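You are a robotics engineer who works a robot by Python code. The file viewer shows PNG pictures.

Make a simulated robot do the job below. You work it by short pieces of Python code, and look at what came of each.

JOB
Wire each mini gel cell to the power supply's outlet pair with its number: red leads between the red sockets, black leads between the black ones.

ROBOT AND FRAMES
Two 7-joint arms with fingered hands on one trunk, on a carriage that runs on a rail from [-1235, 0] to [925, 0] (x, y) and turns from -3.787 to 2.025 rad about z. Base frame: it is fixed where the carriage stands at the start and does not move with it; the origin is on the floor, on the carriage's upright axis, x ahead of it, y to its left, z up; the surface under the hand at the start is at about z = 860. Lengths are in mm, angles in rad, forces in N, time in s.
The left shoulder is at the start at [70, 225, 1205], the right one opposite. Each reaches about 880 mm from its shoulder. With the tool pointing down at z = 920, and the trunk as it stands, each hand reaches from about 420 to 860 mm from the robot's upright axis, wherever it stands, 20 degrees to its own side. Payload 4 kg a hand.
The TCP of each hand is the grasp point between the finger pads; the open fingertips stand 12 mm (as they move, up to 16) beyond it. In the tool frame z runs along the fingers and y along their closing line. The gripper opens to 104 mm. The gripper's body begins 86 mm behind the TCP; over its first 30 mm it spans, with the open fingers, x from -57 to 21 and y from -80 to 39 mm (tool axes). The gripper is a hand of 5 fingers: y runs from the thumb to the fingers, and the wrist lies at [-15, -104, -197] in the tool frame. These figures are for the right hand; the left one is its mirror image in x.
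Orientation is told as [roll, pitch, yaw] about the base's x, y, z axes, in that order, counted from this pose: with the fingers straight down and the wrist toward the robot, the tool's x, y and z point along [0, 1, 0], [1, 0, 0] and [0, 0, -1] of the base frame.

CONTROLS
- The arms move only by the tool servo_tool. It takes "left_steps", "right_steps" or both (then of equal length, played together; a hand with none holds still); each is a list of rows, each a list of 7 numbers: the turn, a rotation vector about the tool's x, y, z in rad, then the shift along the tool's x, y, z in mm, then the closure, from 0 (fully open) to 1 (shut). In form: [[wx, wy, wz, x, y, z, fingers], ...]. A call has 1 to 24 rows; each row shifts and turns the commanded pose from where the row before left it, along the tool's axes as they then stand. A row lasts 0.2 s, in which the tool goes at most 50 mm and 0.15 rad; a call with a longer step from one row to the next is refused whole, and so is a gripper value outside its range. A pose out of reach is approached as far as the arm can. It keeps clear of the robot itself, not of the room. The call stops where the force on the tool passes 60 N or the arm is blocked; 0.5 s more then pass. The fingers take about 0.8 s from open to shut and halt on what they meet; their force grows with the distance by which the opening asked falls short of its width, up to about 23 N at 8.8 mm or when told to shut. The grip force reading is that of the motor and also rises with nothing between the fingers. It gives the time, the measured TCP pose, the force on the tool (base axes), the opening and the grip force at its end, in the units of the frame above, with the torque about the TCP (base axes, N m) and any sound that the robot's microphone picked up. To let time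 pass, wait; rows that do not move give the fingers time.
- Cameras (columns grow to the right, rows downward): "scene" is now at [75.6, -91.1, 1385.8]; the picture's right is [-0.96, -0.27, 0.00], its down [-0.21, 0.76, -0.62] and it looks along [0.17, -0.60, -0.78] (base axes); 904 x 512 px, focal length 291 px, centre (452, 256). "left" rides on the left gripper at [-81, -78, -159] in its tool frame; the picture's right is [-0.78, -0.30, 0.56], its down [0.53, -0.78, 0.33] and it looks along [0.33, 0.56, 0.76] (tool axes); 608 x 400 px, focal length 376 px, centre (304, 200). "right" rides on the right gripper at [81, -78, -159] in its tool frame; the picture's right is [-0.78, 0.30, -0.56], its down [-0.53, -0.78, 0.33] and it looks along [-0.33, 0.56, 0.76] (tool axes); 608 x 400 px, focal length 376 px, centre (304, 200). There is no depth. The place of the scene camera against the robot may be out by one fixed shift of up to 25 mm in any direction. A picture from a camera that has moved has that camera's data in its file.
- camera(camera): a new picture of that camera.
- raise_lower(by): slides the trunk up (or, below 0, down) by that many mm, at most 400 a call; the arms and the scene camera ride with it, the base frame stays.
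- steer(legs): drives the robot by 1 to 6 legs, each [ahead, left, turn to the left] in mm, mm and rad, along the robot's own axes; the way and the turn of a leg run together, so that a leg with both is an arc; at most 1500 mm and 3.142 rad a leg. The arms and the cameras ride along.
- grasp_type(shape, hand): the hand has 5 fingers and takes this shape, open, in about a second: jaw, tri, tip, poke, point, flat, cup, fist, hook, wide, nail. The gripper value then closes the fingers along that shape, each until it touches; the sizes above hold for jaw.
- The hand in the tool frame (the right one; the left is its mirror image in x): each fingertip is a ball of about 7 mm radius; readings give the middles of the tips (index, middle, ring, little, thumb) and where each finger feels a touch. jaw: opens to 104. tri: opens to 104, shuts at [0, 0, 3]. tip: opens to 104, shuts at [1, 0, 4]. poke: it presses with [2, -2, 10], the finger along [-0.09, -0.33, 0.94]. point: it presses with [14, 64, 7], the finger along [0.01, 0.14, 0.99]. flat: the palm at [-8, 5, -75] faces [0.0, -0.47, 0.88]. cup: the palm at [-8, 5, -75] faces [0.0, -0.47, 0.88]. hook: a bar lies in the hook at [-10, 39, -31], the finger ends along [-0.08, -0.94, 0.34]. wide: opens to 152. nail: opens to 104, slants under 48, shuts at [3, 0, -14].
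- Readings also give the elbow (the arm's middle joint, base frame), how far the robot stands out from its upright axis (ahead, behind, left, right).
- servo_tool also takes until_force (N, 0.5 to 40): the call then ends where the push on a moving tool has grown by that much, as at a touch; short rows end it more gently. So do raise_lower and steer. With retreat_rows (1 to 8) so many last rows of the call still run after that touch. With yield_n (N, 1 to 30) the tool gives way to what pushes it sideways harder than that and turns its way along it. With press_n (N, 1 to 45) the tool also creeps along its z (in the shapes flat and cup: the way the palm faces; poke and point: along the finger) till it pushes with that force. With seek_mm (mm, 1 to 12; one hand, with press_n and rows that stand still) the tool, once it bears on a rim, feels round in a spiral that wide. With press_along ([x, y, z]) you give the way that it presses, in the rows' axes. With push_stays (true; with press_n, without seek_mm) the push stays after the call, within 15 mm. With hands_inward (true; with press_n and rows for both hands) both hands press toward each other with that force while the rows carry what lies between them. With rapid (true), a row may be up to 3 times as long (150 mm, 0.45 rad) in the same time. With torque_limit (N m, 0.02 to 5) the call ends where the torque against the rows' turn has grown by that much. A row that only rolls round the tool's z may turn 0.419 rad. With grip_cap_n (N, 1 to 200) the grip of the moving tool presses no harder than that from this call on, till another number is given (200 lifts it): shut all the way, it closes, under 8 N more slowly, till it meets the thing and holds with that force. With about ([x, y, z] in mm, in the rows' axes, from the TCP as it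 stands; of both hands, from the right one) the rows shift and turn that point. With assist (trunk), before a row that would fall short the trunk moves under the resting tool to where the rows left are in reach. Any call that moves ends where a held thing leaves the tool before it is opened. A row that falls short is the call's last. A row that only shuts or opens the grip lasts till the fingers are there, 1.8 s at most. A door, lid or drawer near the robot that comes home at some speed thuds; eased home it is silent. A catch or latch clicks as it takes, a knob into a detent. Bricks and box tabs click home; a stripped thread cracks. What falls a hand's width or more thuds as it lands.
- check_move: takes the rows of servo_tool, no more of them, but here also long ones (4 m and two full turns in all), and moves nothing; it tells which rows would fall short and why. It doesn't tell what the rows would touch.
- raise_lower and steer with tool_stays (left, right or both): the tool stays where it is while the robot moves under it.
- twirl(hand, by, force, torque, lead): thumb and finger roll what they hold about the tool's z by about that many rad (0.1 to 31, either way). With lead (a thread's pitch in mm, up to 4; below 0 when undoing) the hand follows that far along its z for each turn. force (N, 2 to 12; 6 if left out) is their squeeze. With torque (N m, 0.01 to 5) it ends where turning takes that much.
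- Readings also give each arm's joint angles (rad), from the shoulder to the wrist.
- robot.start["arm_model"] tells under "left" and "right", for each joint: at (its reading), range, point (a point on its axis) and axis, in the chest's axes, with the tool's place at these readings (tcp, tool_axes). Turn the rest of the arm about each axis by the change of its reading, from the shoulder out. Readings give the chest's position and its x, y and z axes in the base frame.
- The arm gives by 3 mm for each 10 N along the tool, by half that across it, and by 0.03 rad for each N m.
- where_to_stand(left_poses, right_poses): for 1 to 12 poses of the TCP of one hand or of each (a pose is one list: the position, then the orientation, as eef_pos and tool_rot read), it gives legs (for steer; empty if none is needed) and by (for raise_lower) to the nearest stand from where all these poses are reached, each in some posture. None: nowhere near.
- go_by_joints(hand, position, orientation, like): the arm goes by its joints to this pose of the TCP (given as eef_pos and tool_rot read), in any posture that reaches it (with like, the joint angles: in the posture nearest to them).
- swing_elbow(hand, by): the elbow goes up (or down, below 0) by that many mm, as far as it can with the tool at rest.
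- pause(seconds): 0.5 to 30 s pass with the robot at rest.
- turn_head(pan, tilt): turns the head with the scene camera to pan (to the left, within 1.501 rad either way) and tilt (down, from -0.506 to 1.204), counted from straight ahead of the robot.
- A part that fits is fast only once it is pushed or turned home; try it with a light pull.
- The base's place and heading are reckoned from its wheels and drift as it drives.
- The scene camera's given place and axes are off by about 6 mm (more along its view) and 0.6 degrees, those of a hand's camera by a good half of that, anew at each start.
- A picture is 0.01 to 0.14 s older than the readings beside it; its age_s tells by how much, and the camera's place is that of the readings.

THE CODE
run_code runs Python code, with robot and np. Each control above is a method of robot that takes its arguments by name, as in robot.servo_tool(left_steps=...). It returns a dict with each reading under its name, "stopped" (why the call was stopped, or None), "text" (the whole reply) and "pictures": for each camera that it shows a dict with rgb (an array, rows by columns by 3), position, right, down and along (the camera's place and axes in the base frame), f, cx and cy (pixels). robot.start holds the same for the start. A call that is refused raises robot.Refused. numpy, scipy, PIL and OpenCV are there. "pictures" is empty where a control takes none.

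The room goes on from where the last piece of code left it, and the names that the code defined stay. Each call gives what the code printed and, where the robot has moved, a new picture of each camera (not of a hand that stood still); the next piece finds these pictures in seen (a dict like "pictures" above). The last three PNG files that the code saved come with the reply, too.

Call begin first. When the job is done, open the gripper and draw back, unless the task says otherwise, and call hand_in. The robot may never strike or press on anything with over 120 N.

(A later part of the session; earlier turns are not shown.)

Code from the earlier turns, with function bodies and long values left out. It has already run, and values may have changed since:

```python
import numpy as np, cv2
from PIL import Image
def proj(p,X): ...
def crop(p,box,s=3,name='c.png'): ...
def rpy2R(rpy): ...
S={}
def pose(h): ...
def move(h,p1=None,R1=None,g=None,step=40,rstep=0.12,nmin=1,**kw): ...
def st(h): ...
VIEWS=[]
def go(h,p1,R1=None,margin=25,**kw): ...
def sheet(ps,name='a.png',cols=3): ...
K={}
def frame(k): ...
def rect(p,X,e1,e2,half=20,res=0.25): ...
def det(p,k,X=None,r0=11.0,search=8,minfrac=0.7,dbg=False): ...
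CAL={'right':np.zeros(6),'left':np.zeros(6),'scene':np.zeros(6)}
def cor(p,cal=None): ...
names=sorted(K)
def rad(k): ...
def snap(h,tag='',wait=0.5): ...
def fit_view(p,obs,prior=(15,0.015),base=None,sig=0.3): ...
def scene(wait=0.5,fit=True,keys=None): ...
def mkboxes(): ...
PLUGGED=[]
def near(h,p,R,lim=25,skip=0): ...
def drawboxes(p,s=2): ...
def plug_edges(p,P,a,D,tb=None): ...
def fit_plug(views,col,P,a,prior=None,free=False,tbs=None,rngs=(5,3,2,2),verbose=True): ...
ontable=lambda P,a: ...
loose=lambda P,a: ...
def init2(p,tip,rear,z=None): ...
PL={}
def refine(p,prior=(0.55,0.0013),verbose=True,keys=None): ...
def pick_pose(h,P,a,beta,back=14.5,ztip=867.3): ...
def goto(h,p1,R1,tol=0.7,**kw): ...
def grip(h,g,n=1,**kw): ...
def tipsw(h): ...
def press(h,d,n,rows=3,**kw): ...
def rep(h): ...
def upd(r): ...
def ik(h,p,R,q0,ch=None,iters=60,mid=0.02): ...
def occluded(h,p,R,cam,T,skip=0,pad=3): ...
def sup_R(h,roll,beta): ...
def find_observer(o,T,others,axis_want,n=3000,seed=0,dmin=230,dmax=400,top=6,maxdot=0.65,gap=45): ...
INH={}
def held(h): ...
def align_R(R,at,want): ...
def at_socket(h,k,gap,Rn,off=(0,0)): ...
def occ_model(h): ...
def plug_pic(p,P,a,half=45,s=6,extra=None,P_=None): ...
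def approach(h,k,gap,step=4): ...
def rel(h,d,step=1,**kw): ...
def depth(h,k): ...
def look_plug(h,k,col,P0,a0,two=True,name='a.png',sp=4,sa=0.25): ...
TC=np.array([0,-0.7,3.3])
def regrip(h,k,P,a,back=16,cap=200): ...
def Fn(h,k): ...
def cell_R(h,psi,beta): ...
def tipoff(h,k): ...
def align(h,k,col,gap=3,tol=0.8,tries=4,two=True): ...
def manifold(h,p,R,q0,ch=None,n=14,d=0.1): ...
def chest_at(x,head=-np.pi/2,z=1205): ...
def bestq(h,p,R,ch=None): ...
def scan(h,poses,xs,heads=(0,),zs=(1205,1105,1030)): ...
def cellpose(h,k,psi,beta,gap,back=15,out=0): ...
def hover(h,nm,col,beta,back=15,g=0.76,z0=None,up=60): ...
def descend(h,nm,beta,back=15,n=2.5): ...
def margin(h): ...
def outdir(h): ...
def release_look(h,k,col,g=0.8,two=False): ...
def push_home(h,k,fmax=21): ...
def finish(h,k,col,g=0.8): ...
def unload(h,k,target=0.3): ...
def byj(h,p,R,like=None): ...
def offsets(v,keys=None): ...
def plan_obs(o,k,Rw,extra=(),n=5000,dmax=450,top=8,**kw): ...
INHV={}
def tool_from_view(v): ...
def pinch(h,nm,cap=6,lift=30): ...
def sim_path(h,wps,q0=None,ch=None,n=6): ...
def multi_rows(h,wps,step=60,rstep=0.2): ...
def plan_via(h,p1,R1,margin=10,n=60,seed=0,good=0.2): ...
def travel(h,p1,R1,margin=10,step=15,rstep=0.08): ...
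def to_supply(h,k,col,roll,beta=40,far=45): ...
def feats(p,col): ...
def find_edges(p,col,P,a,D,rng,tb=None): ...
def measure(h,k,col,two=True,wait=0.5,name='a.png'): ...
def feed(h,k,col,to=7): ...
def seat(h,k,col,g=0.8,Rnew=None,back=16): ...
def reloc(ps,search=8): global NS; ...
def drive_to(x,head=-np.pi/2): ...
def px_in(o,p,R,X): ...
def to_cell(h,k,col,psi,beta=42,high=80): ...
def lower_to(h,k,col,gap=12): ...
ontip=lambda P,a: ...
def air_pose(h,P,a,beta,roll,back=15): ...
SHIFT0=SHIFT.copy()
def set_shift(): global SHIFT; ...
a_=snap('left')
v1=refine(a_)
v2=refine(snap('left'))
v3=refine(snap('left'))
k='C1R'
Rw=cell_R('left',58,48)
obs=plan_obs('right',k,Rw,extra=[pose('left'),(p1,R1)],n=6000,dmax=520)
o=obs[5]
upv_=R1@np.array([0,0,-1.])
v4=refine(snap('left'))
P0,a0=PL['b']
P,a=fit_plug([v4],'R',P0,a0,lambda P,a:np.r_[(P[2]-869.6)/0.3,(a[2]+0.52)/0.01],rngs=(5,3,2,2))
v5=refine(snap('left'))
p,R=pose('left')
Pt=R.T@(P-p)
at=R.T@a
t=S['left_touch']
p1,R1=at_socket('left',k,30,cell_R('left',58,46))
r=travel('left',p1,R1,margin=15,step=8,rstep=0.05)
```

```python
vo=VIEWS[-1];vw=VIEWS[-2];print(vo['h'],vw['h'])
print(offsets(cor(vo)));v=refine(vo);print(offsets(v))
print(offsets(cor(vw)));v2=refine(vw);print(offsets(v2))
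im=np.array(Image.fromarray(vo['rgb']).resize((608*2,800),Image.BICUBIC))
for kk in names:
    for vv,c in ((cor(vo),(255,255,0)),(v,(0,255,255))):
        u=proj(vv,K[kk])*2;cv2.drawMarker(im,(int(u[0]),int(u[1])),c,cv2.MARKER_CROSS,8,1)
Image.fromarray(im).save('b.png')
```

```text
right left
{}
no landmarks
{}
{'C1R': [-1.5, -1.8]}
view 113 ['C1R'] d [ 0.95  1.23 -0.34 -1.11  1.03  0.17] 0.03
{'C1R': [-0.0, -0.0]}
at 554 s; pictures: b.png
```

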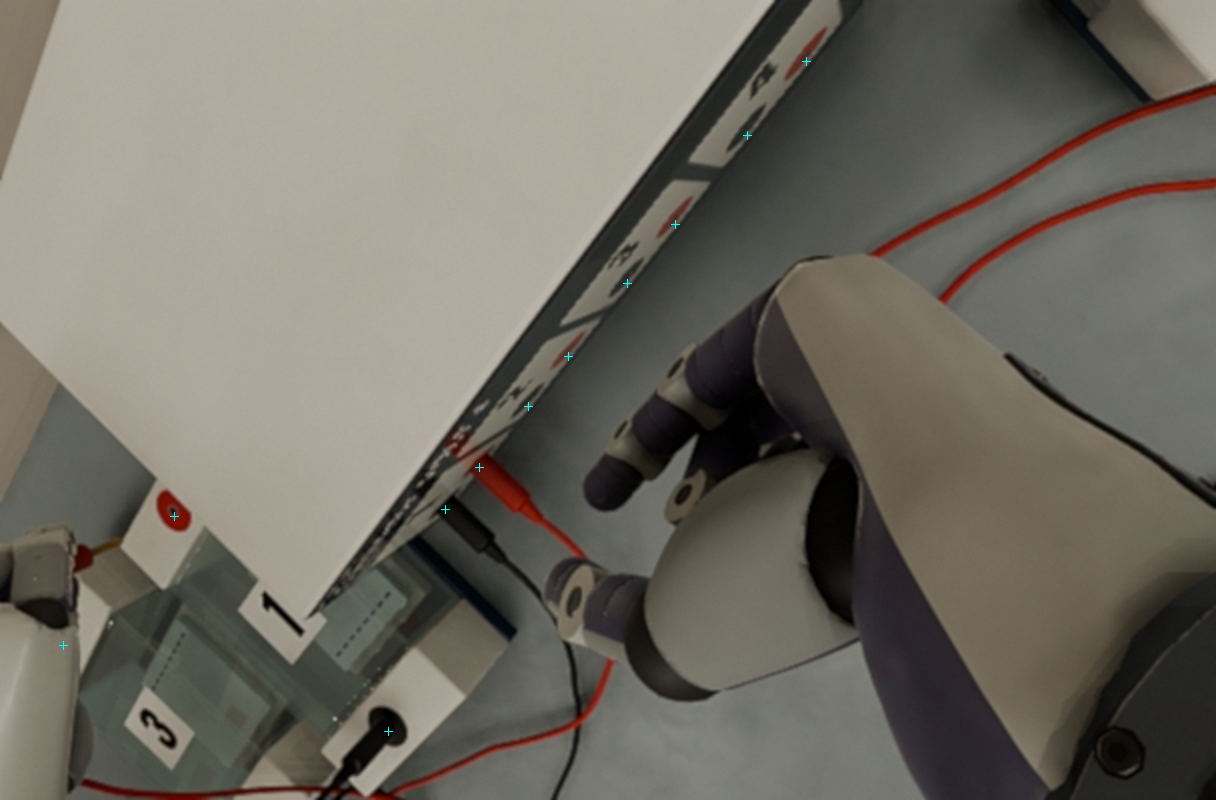

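```python
def det_center(p,k,search=6):
    X=K[k];e1,e2,n=frame(k);d=p['position']-X
    if d@n/np.linalg.norm(d)<0.25 or (X-p['position'])@p['along']<30:return None
    im,ok,g=rect(p,X,e1,e2,half=16)
    if ok.mean()<0.95:return None
    a=im.astype(np.float32);A,Bq=np.meshgrid(np.arange(-32,33)*.25,np.arange(-32,33)*.25);rr=np.hypot(A,Bq)
    if k[-1]=='R':
        F=np.clip(a[...,0]-a[...,1],0,None);T=np.where(rr<3.3,-1.,0);T/=-T.sum();T2=np.where((rr>4.3)&(rr<7),1.,0);T+=T2/T2.sum();thr=30
    else:
        F=a.mean(2);T=np.where((rr>2.2)&(rr<3.5),1.,0);T/=T.sum();T2=np.where((rr>4.5)&(rr<7),1.,0);T-=T2/T2.sum();thr=10
    sc=cv2.filter2D(F,-1,T.astype(np.float32));A,Bq=np.meshgrid(g,g);sc[np.hypot(A,Bq)>search]=-1e9
    j,i=np.unravel_index(sc.argmax(),sc.shape)
    if sc[j,i]<thr or np.hypot(g[i],g[j])>search-0.5:return None
    w=np.clip(sc-0.8*sc[j,i],0,None);c=np.array([(w*A).sum(),(w*Bq).sum()])/w.sum()
    return proj(p,X+c[0]*e1+c[1]*e2),c,sc[j,i]
for vv in (cor(vo),cor(vw),refine(VIEWS[99])):
    print({kk:(np.round(d[1],1).tolist(),round(d[2])) for kk in names if kk not in PLUGGED for d in [det_center(vv,kk)] if d})
print(S['chest position'],S['chest axes'],S['robot x, y, heading'],a_['S']['chest position'],a_['S']['chest axes'],a_['S']['robot x, y, heading'])
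```

```text
view 99 ['C1R', 'C3B', 'S2B', 'S2R', 'S3B', 'S3R', 'S4B', 'S4R'] d [ 0.05  1.14 -1.62 -1.66 -1.08 -0.08] 0.05
{'C1R': ([-1.8, -1.9], 52)}
{'C1R': ([-1.4, -2.2], 70)}
{'C1R': ([0.1, -0.2], 47), 'C3B': ([-0.2, -0.1], 31), 'S2B': ([-0.1, -0.1], 26), 'S2R': ([-0.1, -0.1], 33), 'S3B': ([0.1, -0.1], 24), 'S4B': ([0.0, -0.1], 19)}
[494.9, 0.9, 1213.9] [[-0.5771, -0.8166, 0.0], [0.8166, -0.5771, -0.0001], [0.0001, 0.0, 1.0]] [490.7, 2.5, -2.187] [495.3, -0.9, 1207.6] [[-0.5771, -0.8167, 0.0001], [0.8167, -0.5771, -0.0001], [0.0001, 0.0, 1.0]] [490.7, 2.5, -2.187]
at 554 s; pictures: none, as the robot has not moved
```

```python
def shiftmap(d):
    d=np.array(d,float)
    for kk in K:K[kk]=K[kk]+d
    for kk in PL:PL[kk]=(PL[kk][0]+d,PL[kk][1])
    mkboxes()
shiftmap([-1.6,-2.0,0])
def refine(p,prior=(0.6,0.0014),verbose=True,keys=None,target=None):
    p=VIEWS[p['id']];O=[];q=cor(p)
    for k in (keys or names):
        if k in PLUGGED:continue
        d=det(q,k,r0=rad(k),search=4.5)
        if d is None and k==CUR.get('k') and not CUR.get('in'):d=det_center(q,k,search=4.5)
        if d:O.append((k,d[0]))
    if not O:
        print('(no landmarks in',p['h'],'view)')
        return q
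    cal,e=fit_view(p,O,prior=prior,sig=0.15)
    dd=(cal-CAL[p['h']])*[1,1,1,1000,1000,1000]
    if verbose or np.abs(dd[:3]).max()>2 or e>0.25:print('view',p['id'],[k for k,_ in O],'d',dd,round(e,2))
    return cor(p,cal)
CUR={'k':'C1R'}
INHV['left']=None
measure('left',k,'R',wait=0,name='c.png')
lower_to('left',k,'R',12)
```

```text
plug [ 457.06 -793.98  969.55] [-0.03  0.04 -1.  ] edges 44 / 90 med 0.11 px 
in hand [-8.2   1.62 11.31] [-0.73 -0.    0.68] | tip off [-0.81  2.98] gap 31.8 tilt deg [-1.59  2.25]
{'supply': (18, 5)}
plug [ 457.23 -795.91  949.67] [-0.01 -0.02 -1.  ] edges 39 / 90 med 0.19 px 
in hand [-8.59  1.85 11.16] [-0.73  0.02  0.69] | tip off [-0.41 -0.05] gap 11.9 tilt deg [-0.85 -1.22]
left [458.2, -793.4, 963.4] [0.827, -0.002, -2.582] F [0.3, -0.5, -0.2] w 10.6 gf 8.1 q [1.824, 0.969, -2.22, 1.662, -2.635, 0.869, -2.506] elb [744.8, -508.7, 1243.8]
margin (np.float64(0.23), 5, np.float64(0.869))
at 556 s; pictures: scene, left, c.png, a.png
```

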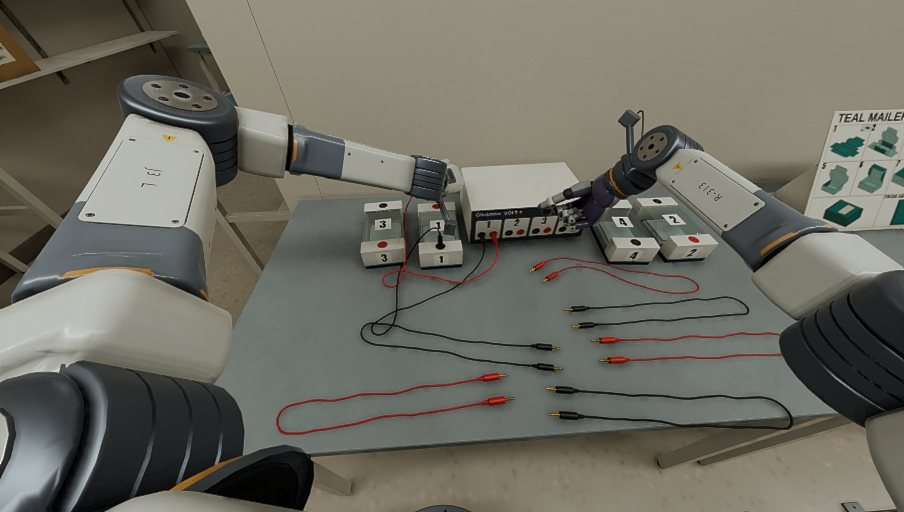

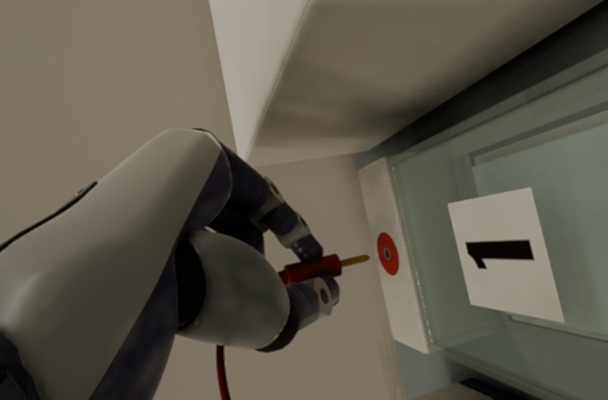

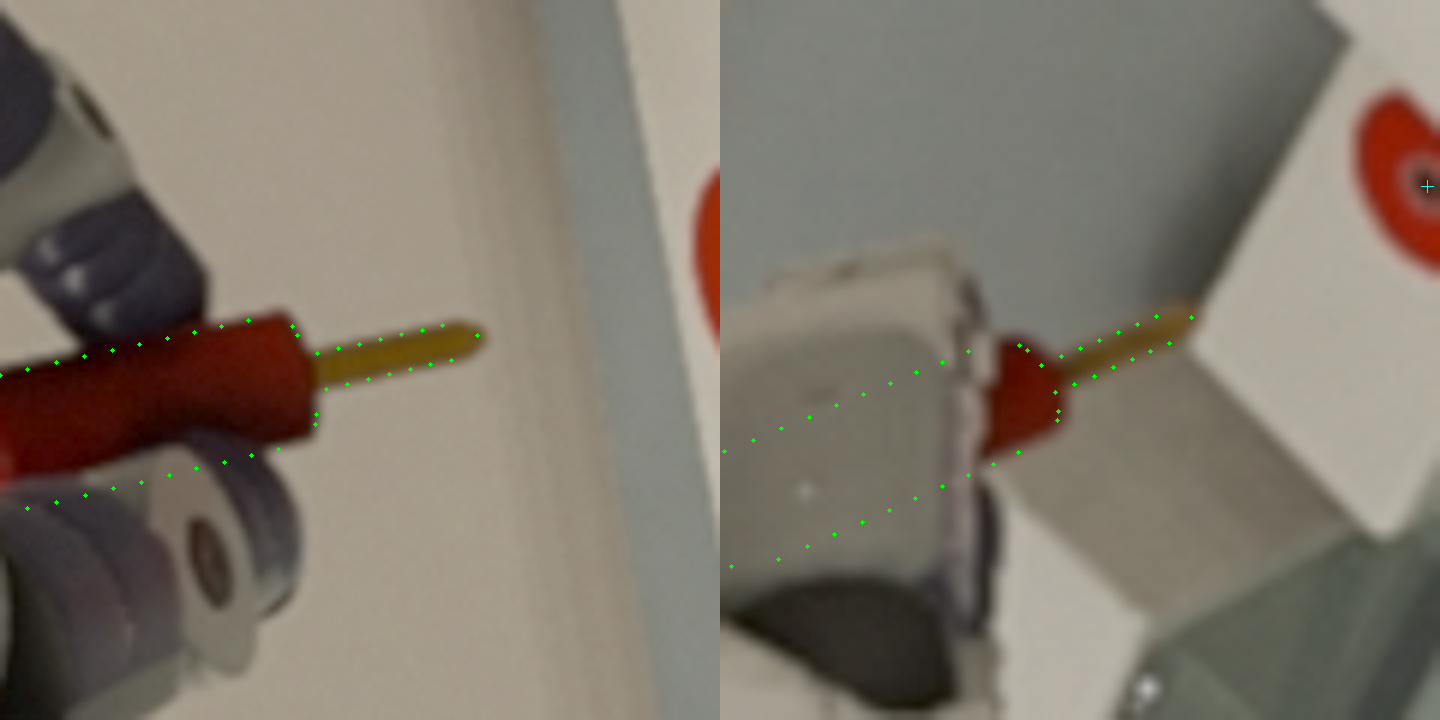

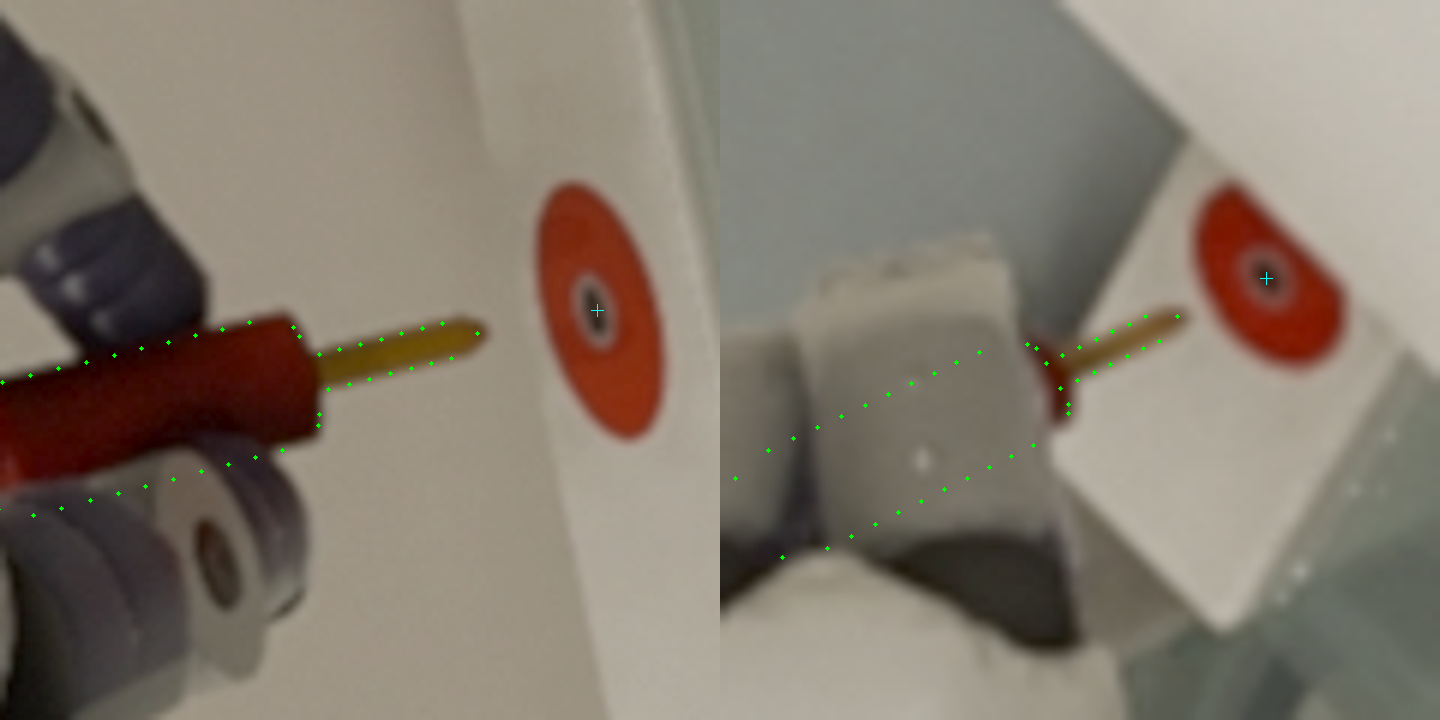

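```python
ok=align('left',k,'R');print(ok,margin('left'))
if ok:
    gap=feed('left',k,'R');print('gap',gap,margin('left'))
    Rn=cell_R('left',58,53);pn=K[k]+[0,0,18]-Rn@TC
    print(near('left',pn,Rn,skip=2),bestq('left',pn,Rn)[:2])
```

```text
(no landmarks in right view)
plug [ 457.65 -796.2   940.28] [-0.02 -0.   -1.  ] edges 24 / 90 med 0.3 px 
in hand [-8.64  1.87 11.34] [-0.74  0.02  0.67] | tip off [-0.07  0.02] gap 2.5 tilt deg [-1.13 -0.07]
True (np.float64(0.2), 5, np.float64(0.864))
  by pose: tip off [-0.63  1.29] depth 3.4 Fn 2.6
plug [ 457.2  -796.03  932.97] [ 0.   -0.01 -1.  ] edges 9 / 45 med 0.1 px 
shoulder gap 13.2 tilt deg [ 0.2  -0.82]
left p [460.2, -792.6, 942.1] F [-0.3, 0.0, 2.3] w 9.2 gf 7.6 tips [-0.8, 12.1, 4.3] [-0.2, -8.9, 2.9] touch [[-1.6, 8.2, 4.0], None, None, None, [-1.4, -3.8, 3.0]]
  by pose: tip off [ 2.21 -0.76] depth 10.6 Fn 2.3
gap 13.180513550258297 (np.float64(0.19), 5, np.float64(0.852))
{'c1': (20, 2), 'supply': (11, 5)} (np.float64(0.3350654849003458), array([ 1.7 ,  1.01, -2.05,  1.56, -2.44,  0.75, -2.67]))
at 563 s; pictures: scene, left, a.png, b.png
```

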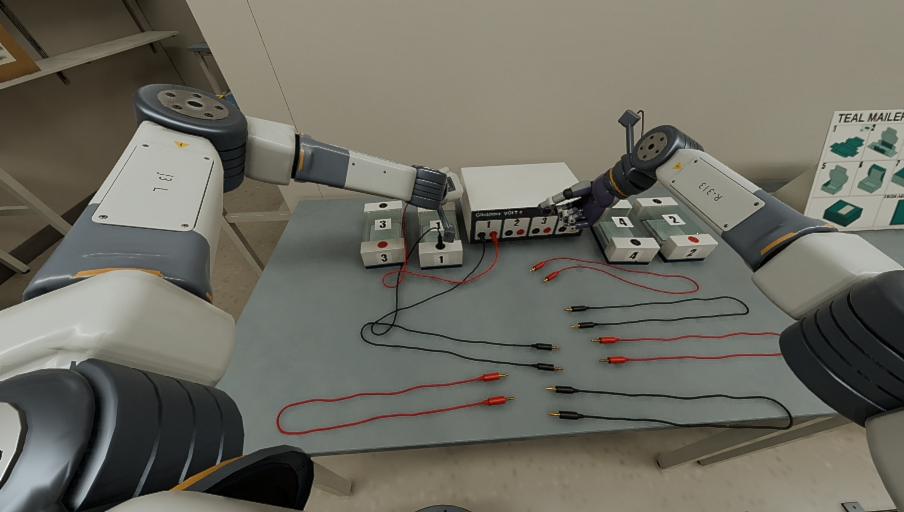

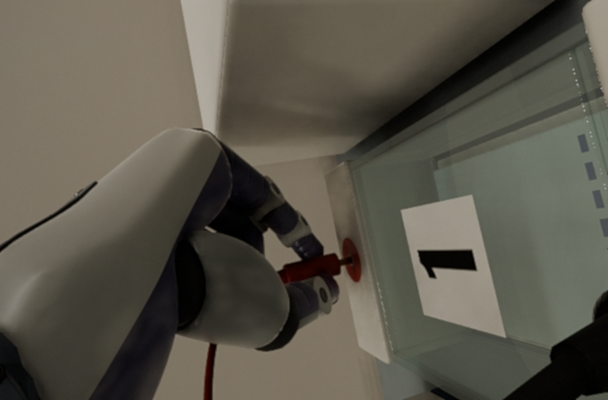

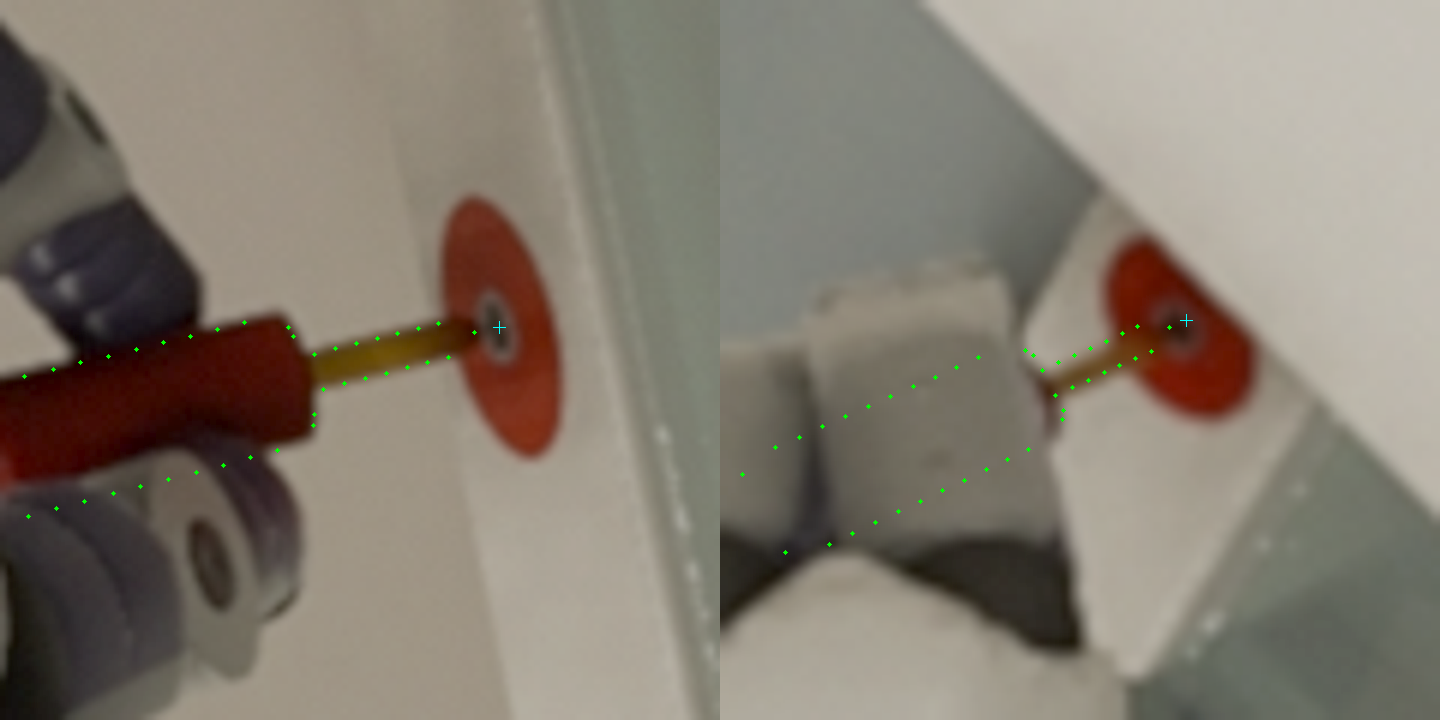

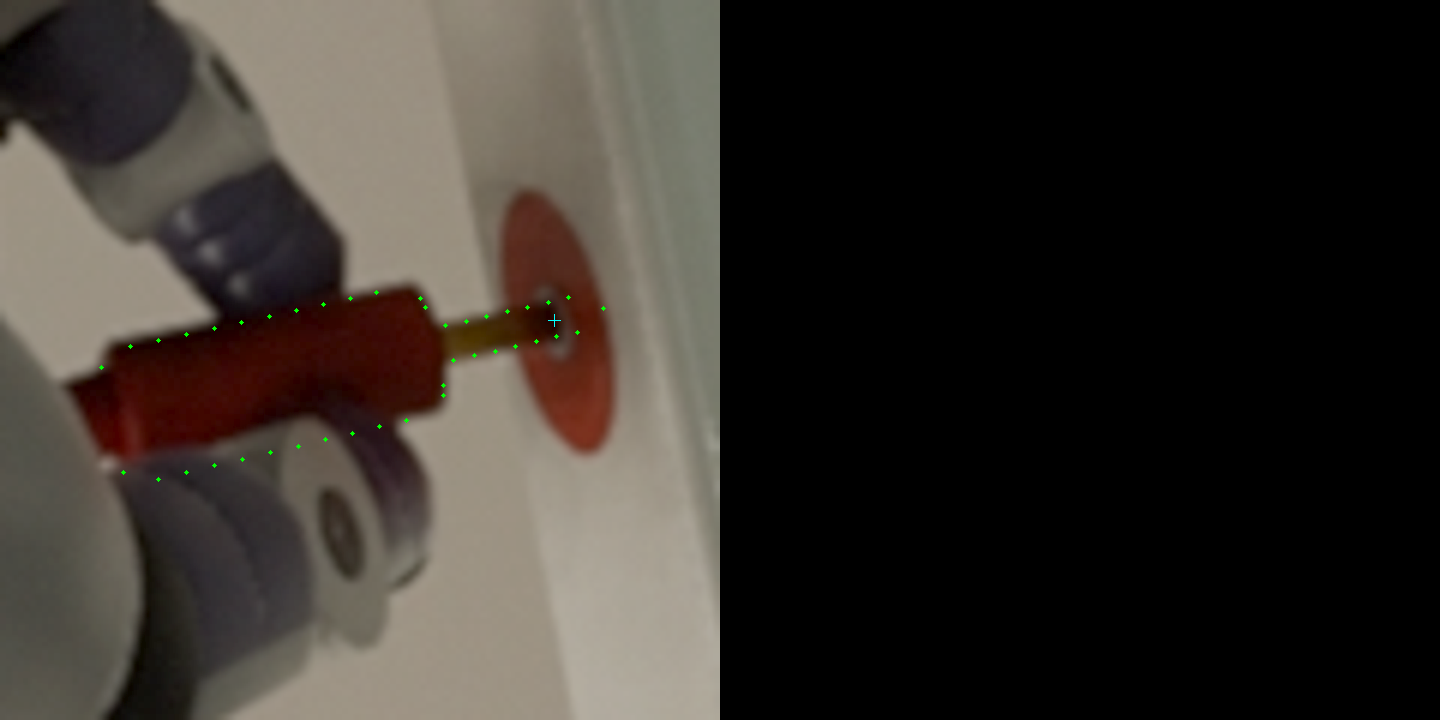

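```python
def seat(h,k,col,g=0.8,Rnew=None,back=16):
    n=frame(k)[2];upd(robot.pause(seconds=0.5));f=Fn(h,k)
    P,a=held(h);d=(P-K[k])@n
    if f>1.5:rel(h,n*(f-0.5)*0.25,step=1)
    grip(h,g);rep(h);CUR['in']=True
    a=-n+(np.array([0,0,0.04]) if k[0]=='S' else 0);a=a/np.linalg.norm(a);P=K[k]-a*(d+0.5)
    P,a=look_plug(h,k,col,P,a,two=False,name='b.png',sa=0.04)
    gap=(P-K[k])@n
    if not(gap<14.8 and -a@n>0.98):print('NOT SEATED?');return False
    if Rnew is not None:
        c=P-a*back;move(h,c-Rnew@TC,Rnew,step=2,rstep=0.04)
    regrip(h,k,P,a,back=back)
    ok=push_home(h,k);print('snapped',ok)
    if ok:finish(h,k,col,g);CUR.clear()
    return ok
seat('left',k,'R',g=0.8,Rnew=Rn,back=17)
```

```text
left p [460.4, -792.7, 941.8] F [-0.1, 0.1, -0.4] w 21.6 gf 0.1 tips [0.1, 17.7, 4.0] [0.0, -17.8, 2.6] touch None
plug [ 458.06 -796.96  928.02] [-0.04  0.07 -1.  ] edges 28 / 45 med 0.25 px 
shoulder gap 8.2 tilt deg [-2.48  3.91]
centre err [ 0.55 -0.7  -1.  ]
left p [456.9, -797.3, 947.6] F [0.2, 0.2, 0.8] w 9.0 gf 6.9 tips [-1.3, 10.0, 4.1] [0.3, -11.3, 3.1] touch [[-1.6, 4.6, 3.1], None, None, None, [-0.9, -6.5, 1.9]]
left p [456.7, -797.5, 947.6] F [0.2, 0.1, 0.0] w 6.4 gf 10.4 tips [-0.7, 9.1, 3.7] [0.2, -12.0, 3.2] touch [[-1.7, 5.4, 3.3], None, None, None, [0.2, -5.8, 2.3]]
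   gap 6.5 F 4.1 lat [ 0.  -1.4] gf 23.2
   gap 6.0 F 5.1 lat [ 1.5 -1.7] gf 23.0
   gap 5.1 F 8.7 lat [ 1.8 -1.3] gf 22.6
   gap 4.7 F 10.2 lat [ 2.4 -0.8] gf 23.4
   gap 4.2 F 13.4 lat [ 2.8 -1.6] gf 22.8
   gap 4.4 F 15.1 lat [ 4.7 -2. ] gf 22.3
   gap 0.3 F 13.8 lat [ 3.2 -2.7] gf 23.4
   gap 0.1 F 16.8 lat [ 2.6 -3.7] gf 23.3
   gap -0.2 F 16.2 lat [ 2.7 -2.4] gf 23.3
   gap -0.6 F 18.3 lat [ 1.4 -1.6] gf 23.2
   gap -2.4 F 19.3 lat [ 2.7 -2.2] gf 22.7
   gap -2.9 F 19.6 lat [ 1.8 -2.5] gf 23.0
   gap -4.6 F 21.4 lat [ 2.7 -1.6] gf 22.4
snapped False
at 586 s; pictures: scene, left, b.png
```

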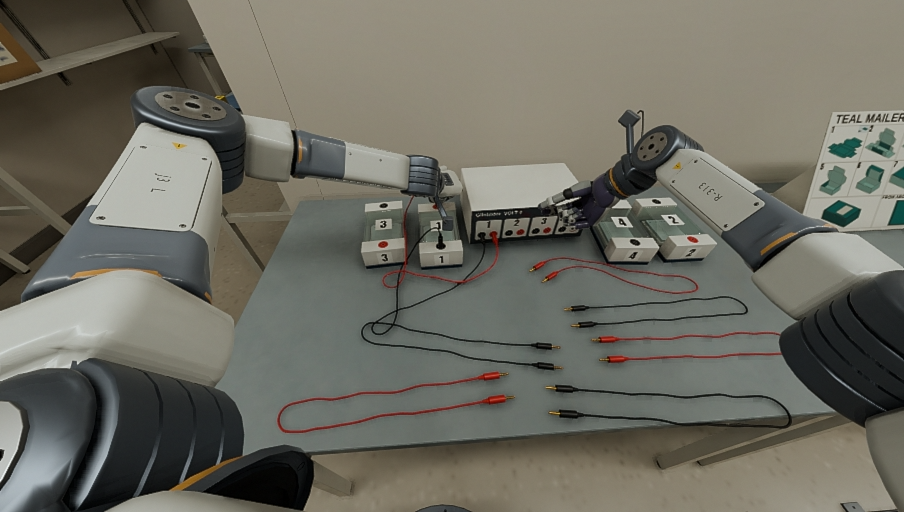

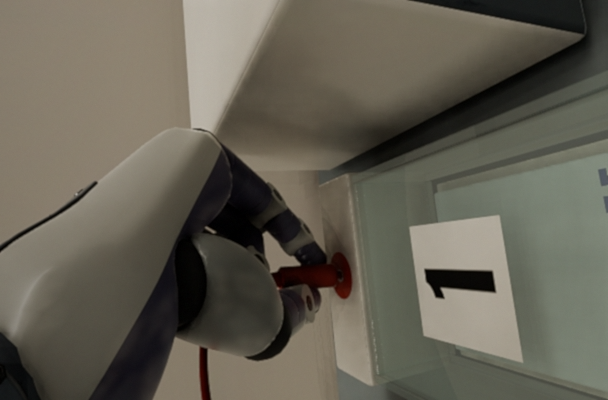

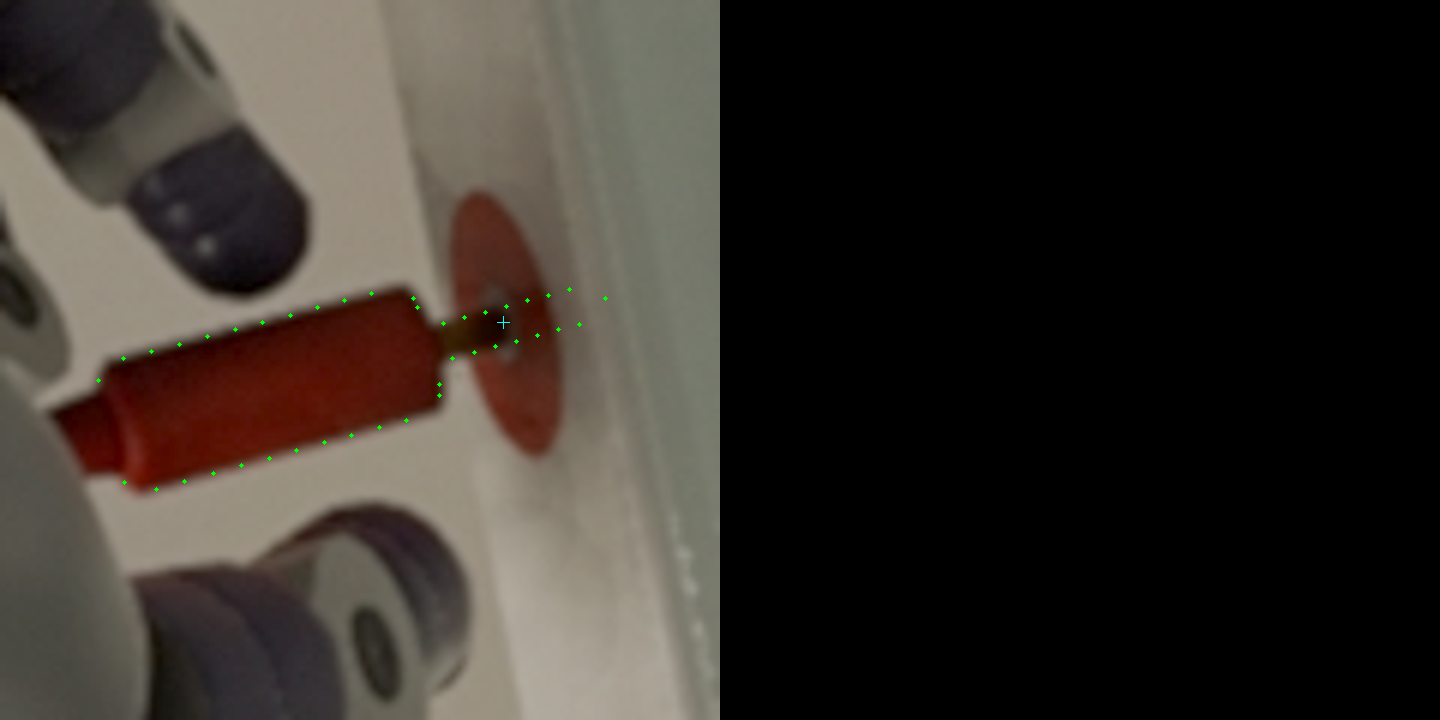

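```python
r=upd(robot.pause(seconds=0.5));rep('left');print(S['left_ft_torque'],S['left_tool_rot'],margin('left'),near('left',*pose('left')))
v=refine(snap('left',wait=0));Image.fromarray(plug_pic(v,K[k],-frame(k)[2],half=60,s=7)).save('a.png')
vo=snap('right',wait=0);crop(vo,(0,180,200,380),5,'c.png')
unload('left',k);rep('left')
grip('left',0.8);rep('left')
P,a=look_plug('left',k,'R',K[k]+[0,0,3],np.array([0,0,-1.]),two=False,name='b.png',sa=0.08)
```

```text
left p [453.9, -797.4, 934.4] F [3.1, -2.9, 21.9] w 6.7 gf 22.6 tips [-0.8, 6.8, 3.1] [10.0, -9.0, 0.6] touch [[0.1, 3.3, 3.1], None, None, None, [7.1, -7.1, -4.3]]
[-0.09, 0.14, -0.01] [0.656, -0.022, -2.584] (np.float64(0.37), 5, np.float64(0.696)) {'c1': (4, 1), 'supply': (8, 6)}
(no landmarks in left view)
unload [(21.3, 14.5), (17.2, 14.9), (14.0, 15.3), (9.2, 15.5), (6.1, 15.8), (4.1, 16.3)]
left p [454.3, -797.0, 936.1] F [-0.3, -3.3, 5.1] w 5.8 gf 23.1 tips [-0.8, 6.8, 3.1] [9.2, -8.8, 1.2] touch [[-1.0, 2.9, 3.7], None, None, None, [6.1, -7.2, -3.0]]
left p [454.1, -797.4, 936.4] F [0.1, 0.4, 0.6] w 18.2 gf 0.1 tips [0.3, 17.4, 3.7] [0.8, -17.8, 2.9] touch None
plug [ 457.46 -796.67  923.25] [ 0.    0.1  -0.99] edges 19 / 45 med 0.14 px 
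shoulder gap 3.5 tilt deg [0.14 5.87]
at 597 s; pictures: scene, left, a.png, c.png, b.png
```

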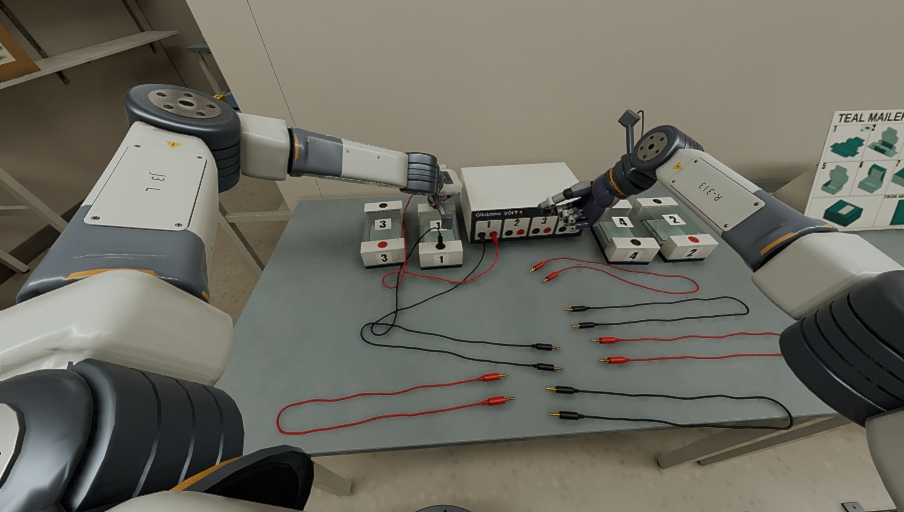

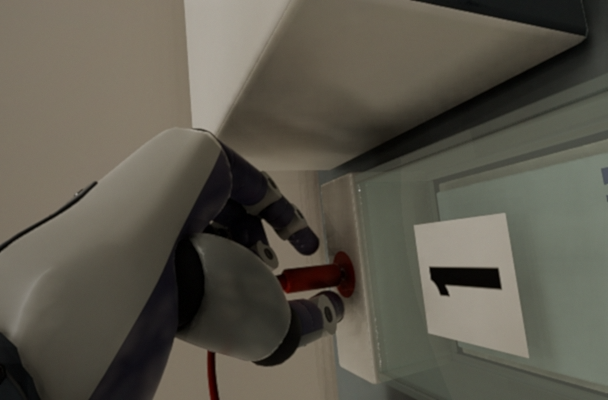

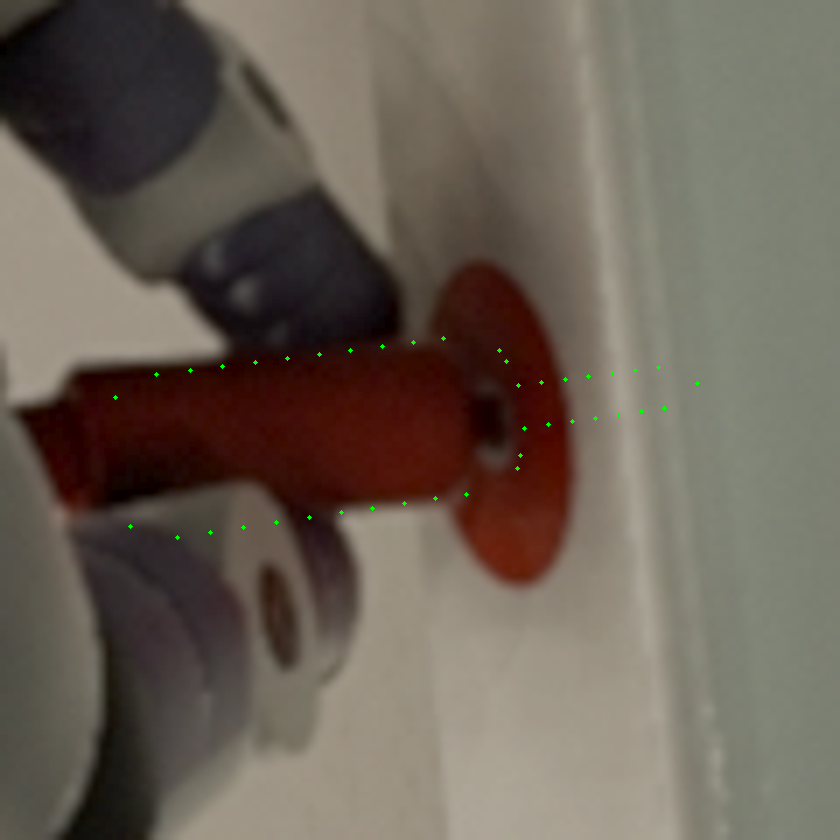

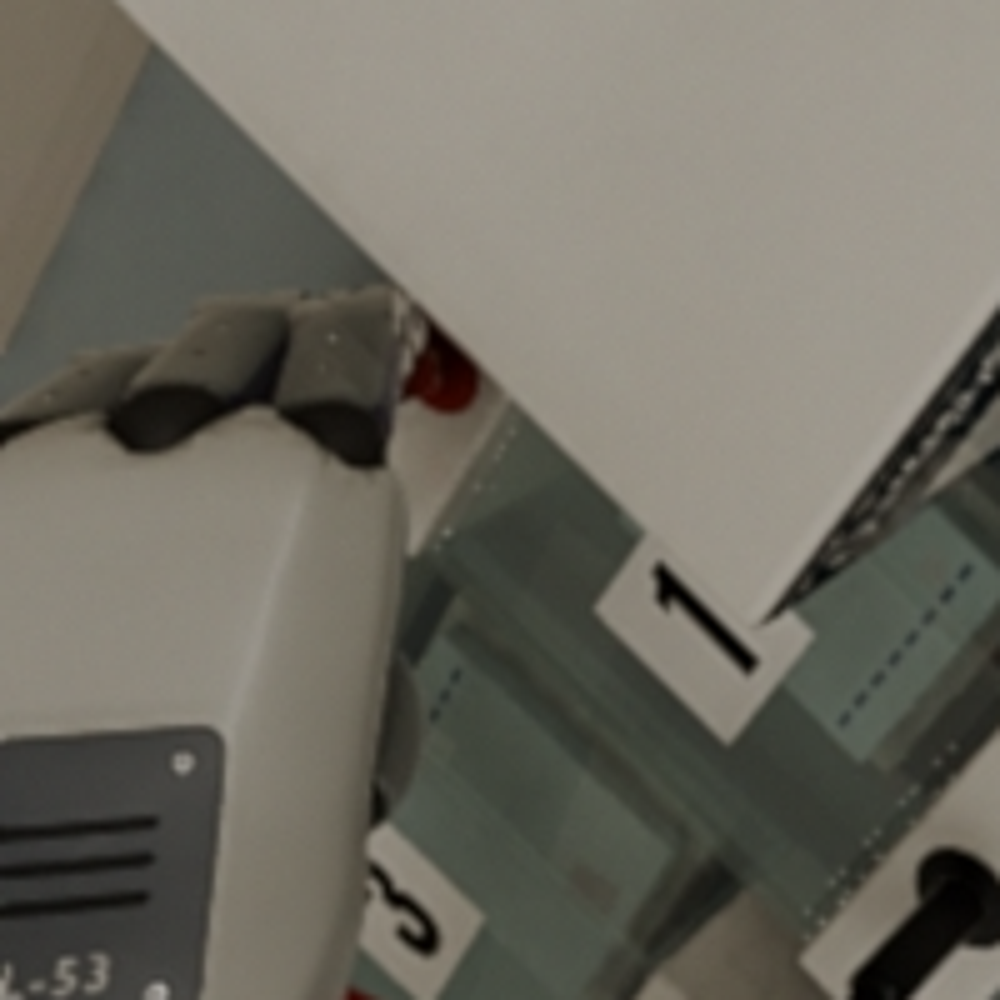

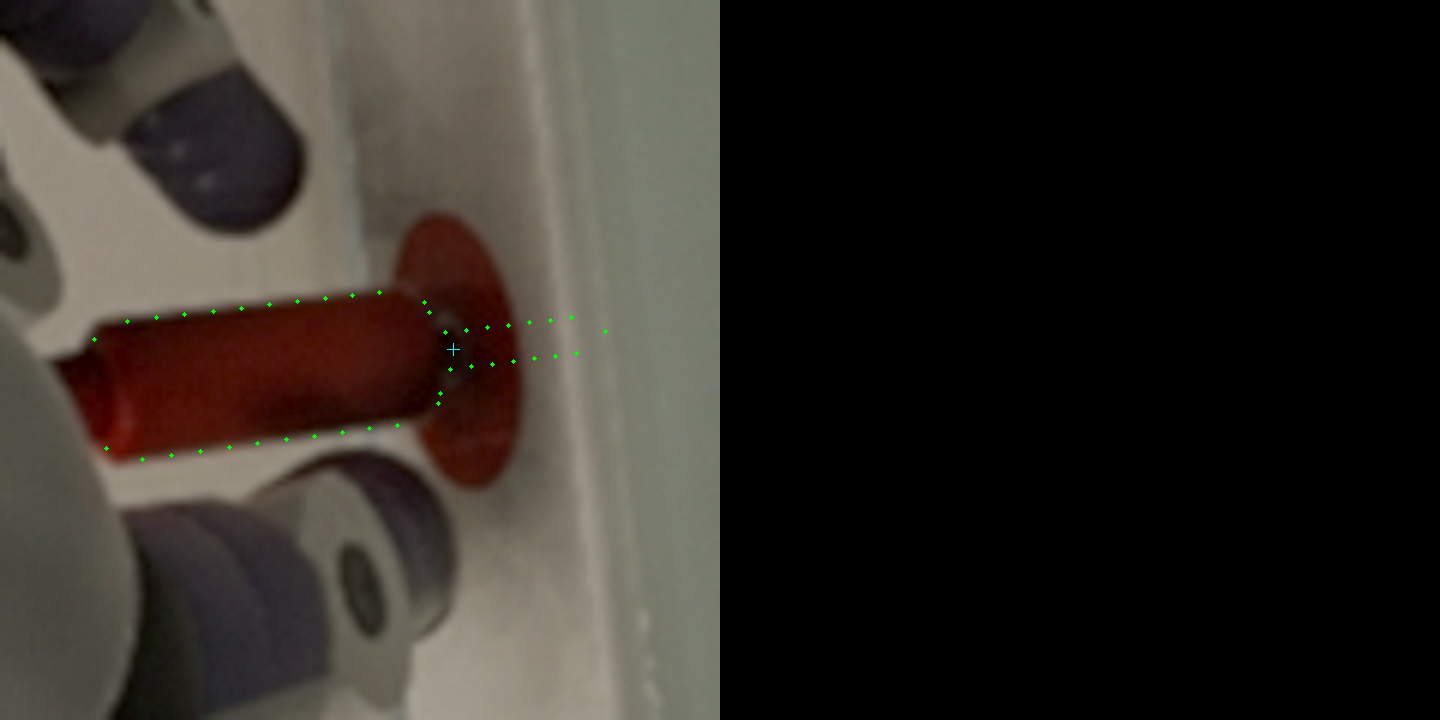

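```python
def meanF(h,t=0.6):
    upd(robot.pause(seconds=t));return np.array(S.get(h+'_mean force',S[h+'_wrist_force']))
def null_lat(h,k,tol=0.8,tries=3):
    n=frame(k)[2]
    for i in range(tries):
        F=meanF(h);L=F-n*(F@n)
        if np.linalg.norm(L)<tol:break
        d=L*0.4;d*=min(1,1.2/np.linalg.norm(d));r=rel(h,d)
        if 'snap' in r['text']:CUR['snap']=True
    return F
def push_home(h,k,fmax=19):
    e1,e2,n=frame(k);CUR['snap']=False
    F=null_lat(h,k)
    for i in range(16):
        st_=2.4 if F@n<7 else 1.6
        r=rel(h,-n*st_,step=0.8,until_force=9)
        if 'snap' in r['text']:CUR['snap']=True
        if r['stopped'] and 'left the tool' in r['stopped']:break
        F=meanF(h,0.5);L=F-n*(F@n)
        if 'snap' in str(S.get('heard','')):CUR['snap']=True
        P,a=held(h);print('   gap',round((P-K[k])@n,1),'F',round(F@n,1),'lat',np.array([F@e1,F@e2]),'gf',S[h+'_finger_force'],'thumb',S[h+'_fingertips'][4])
        if CUR['snap'] and F@n>6:break
        if F@n>fmax:break
        if np.linalg.norm(L)>0.9:
            d=L*0.35;d*=min(1,1.0/np.linalg.norm(d));r=rel(h,d)
            if 'snap' in r['text']:CUR['snap']=True
    return CUR['snap']
_upd=upd
def upd(r):
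    if 'heard: snap' in r['text'] or ('heard' in r['text'] and 'snap' in r['text']):CUR['snap']=True
    return _upd(r)
n=frame(k)[2];P=K[k]+n*3.5;a=-n
move('left',P+n*17-Rn@TC,Rn,step=2,rstep=0.04)
regrip('left',k,P,a,back=17)
ok=push_home('left',k);print(ok)
```

```text
centre err [-0.01 -0.76  1.72]
left p [455.8, -794.4, 941.3] F [0.8, 0.1, 0.2] w 4.6 gf 6.8 tips [-1.3, 9.7, 4.1] [0.5, -12.4, 3.1] touch [[-1.1, 4.4, 3.7], None, None, None, [-0.3, -5.8, 3.4]]
left p [455.7, -794.2, 941.2] F [1.1, -2.0, 1.0] w 3.3 gf 23.1 tips [-2.3, 9.2, 3.4] [-0.2, -11.4, 3.3] touch [[-1.1, 6.1, 3.7], None, None, None, [-0.1, -6.2, 3.1]]
   gap 3.7 F 2.0 lat [2.54 0.34] gf 23.1 thumb [-0.2, -10.4, 3.2]
   gap 3.4 F 5.2 lat [ 0.56 -0.06] gf 23.3 thumb [-0.2, -10.4, 3.2]
   gap 3.4 F 8.1 lat [ 1.16 -0.35] gf 23.1 thumb [-0.2, -10.4, 3.2]
   gap 3.0 F 9.8 lat [ 1.72 -0.11] gf 22.9 thumb [-0.2, -10.4, 3.2]
SOUND heard: snap
   gap 0.3 F 8.7 lat [ 0.95 -0.83] gf 23.1 thumb [-1.6, -11.5, 3.0]
True
at 614 s; pictures: scene, left
```

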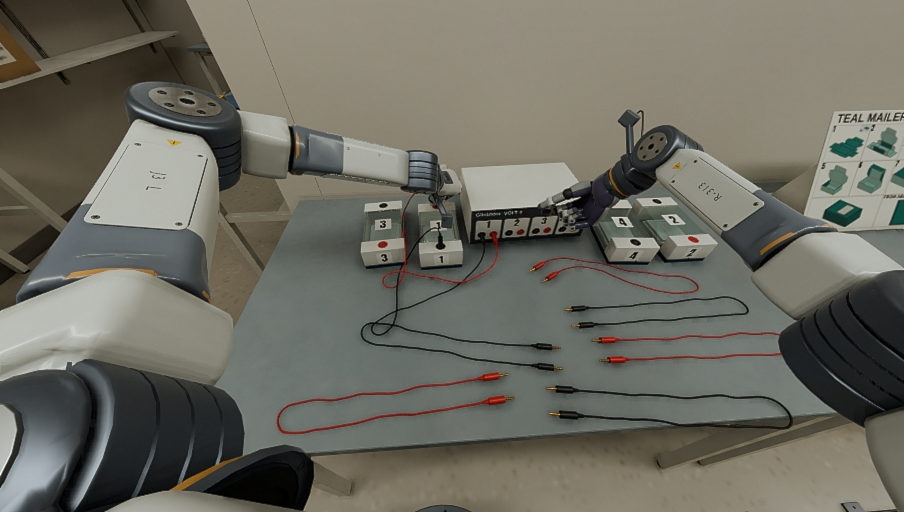

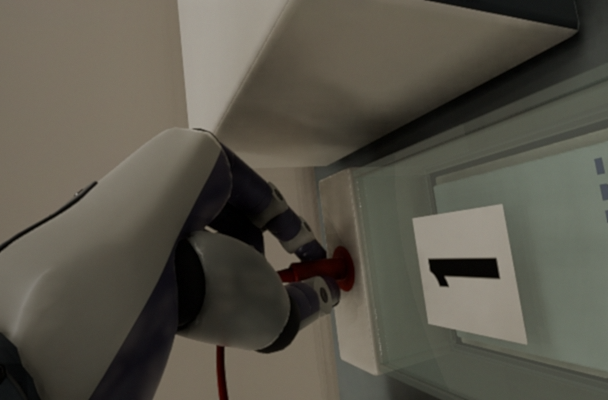

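```python
def finish(h,k,col,g=0.8,uo=18,no=10):
    unload(h,k);grip(h,g);n=frame(k)[2];u=-outdir(h)
    rel(h,u*uo+n*no,step=6)
    if k not in PLUGGED:PLUGGED.append(k)
    v=refine(snap(h),verbose=False);Image.fromarray(plug_pic(v,K[k],-n,half=70,s=5)).save('f.png');CUR.clear()
finish('left',k,'R',uo=14,no=20)
u=-outdir('left');print(u)
go('left',pose('left')[0]+u*25+[0,0,70],margin=0,step=12)
go('right',pose('right')[0]+[-80,80,110]);
travel('right',[0,-330,1150],rpy2R([0,0,-np.pi/2-0.6]),margin=40,step=30,rstep=0.12)
travel('left',[560,-640,1130],rpy2R([0,0,-np.pi/2-0.3]),margin=40,step=30,rstep=0.12)
ps=scene();crop(ps,(340,150,560,380),5,'b.png');print(offsets(ps))
```

```text
unload [(7.9, 18.1), (5.7, 18.4), (2.9, 17.7), (2.4, 17.7), (1.9, 17.9), (0.4, 18.0)]
(no landmarks in left view)
[-0.53  0.85 -0.  ]
path score 0.36 via []
path score 0.36 via []
scene fit 16 0.07 [-2.34 -0.7  -0.24]
{'C2B': [0.0, 0.0], 'C2R': [-0.1, -0.0], 'C3B': [0.1, -0.0], 'C3R': [-0.1, 0.0], 'C4B': [0.1, -0.1], 'C4R': [-0.0, 0.0], 'S2B': [0.1, 0.3], 'S2R': [-0.2, -0.0], 'S3B': [0.0, 0.2], 'S3R': [0.0, -0.2], 'S4B': [0.0, -0.0], 'S4R': [-0.2, -0.3]}
at 632 s; pictures: scene, right, left, f.png, b.png
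```

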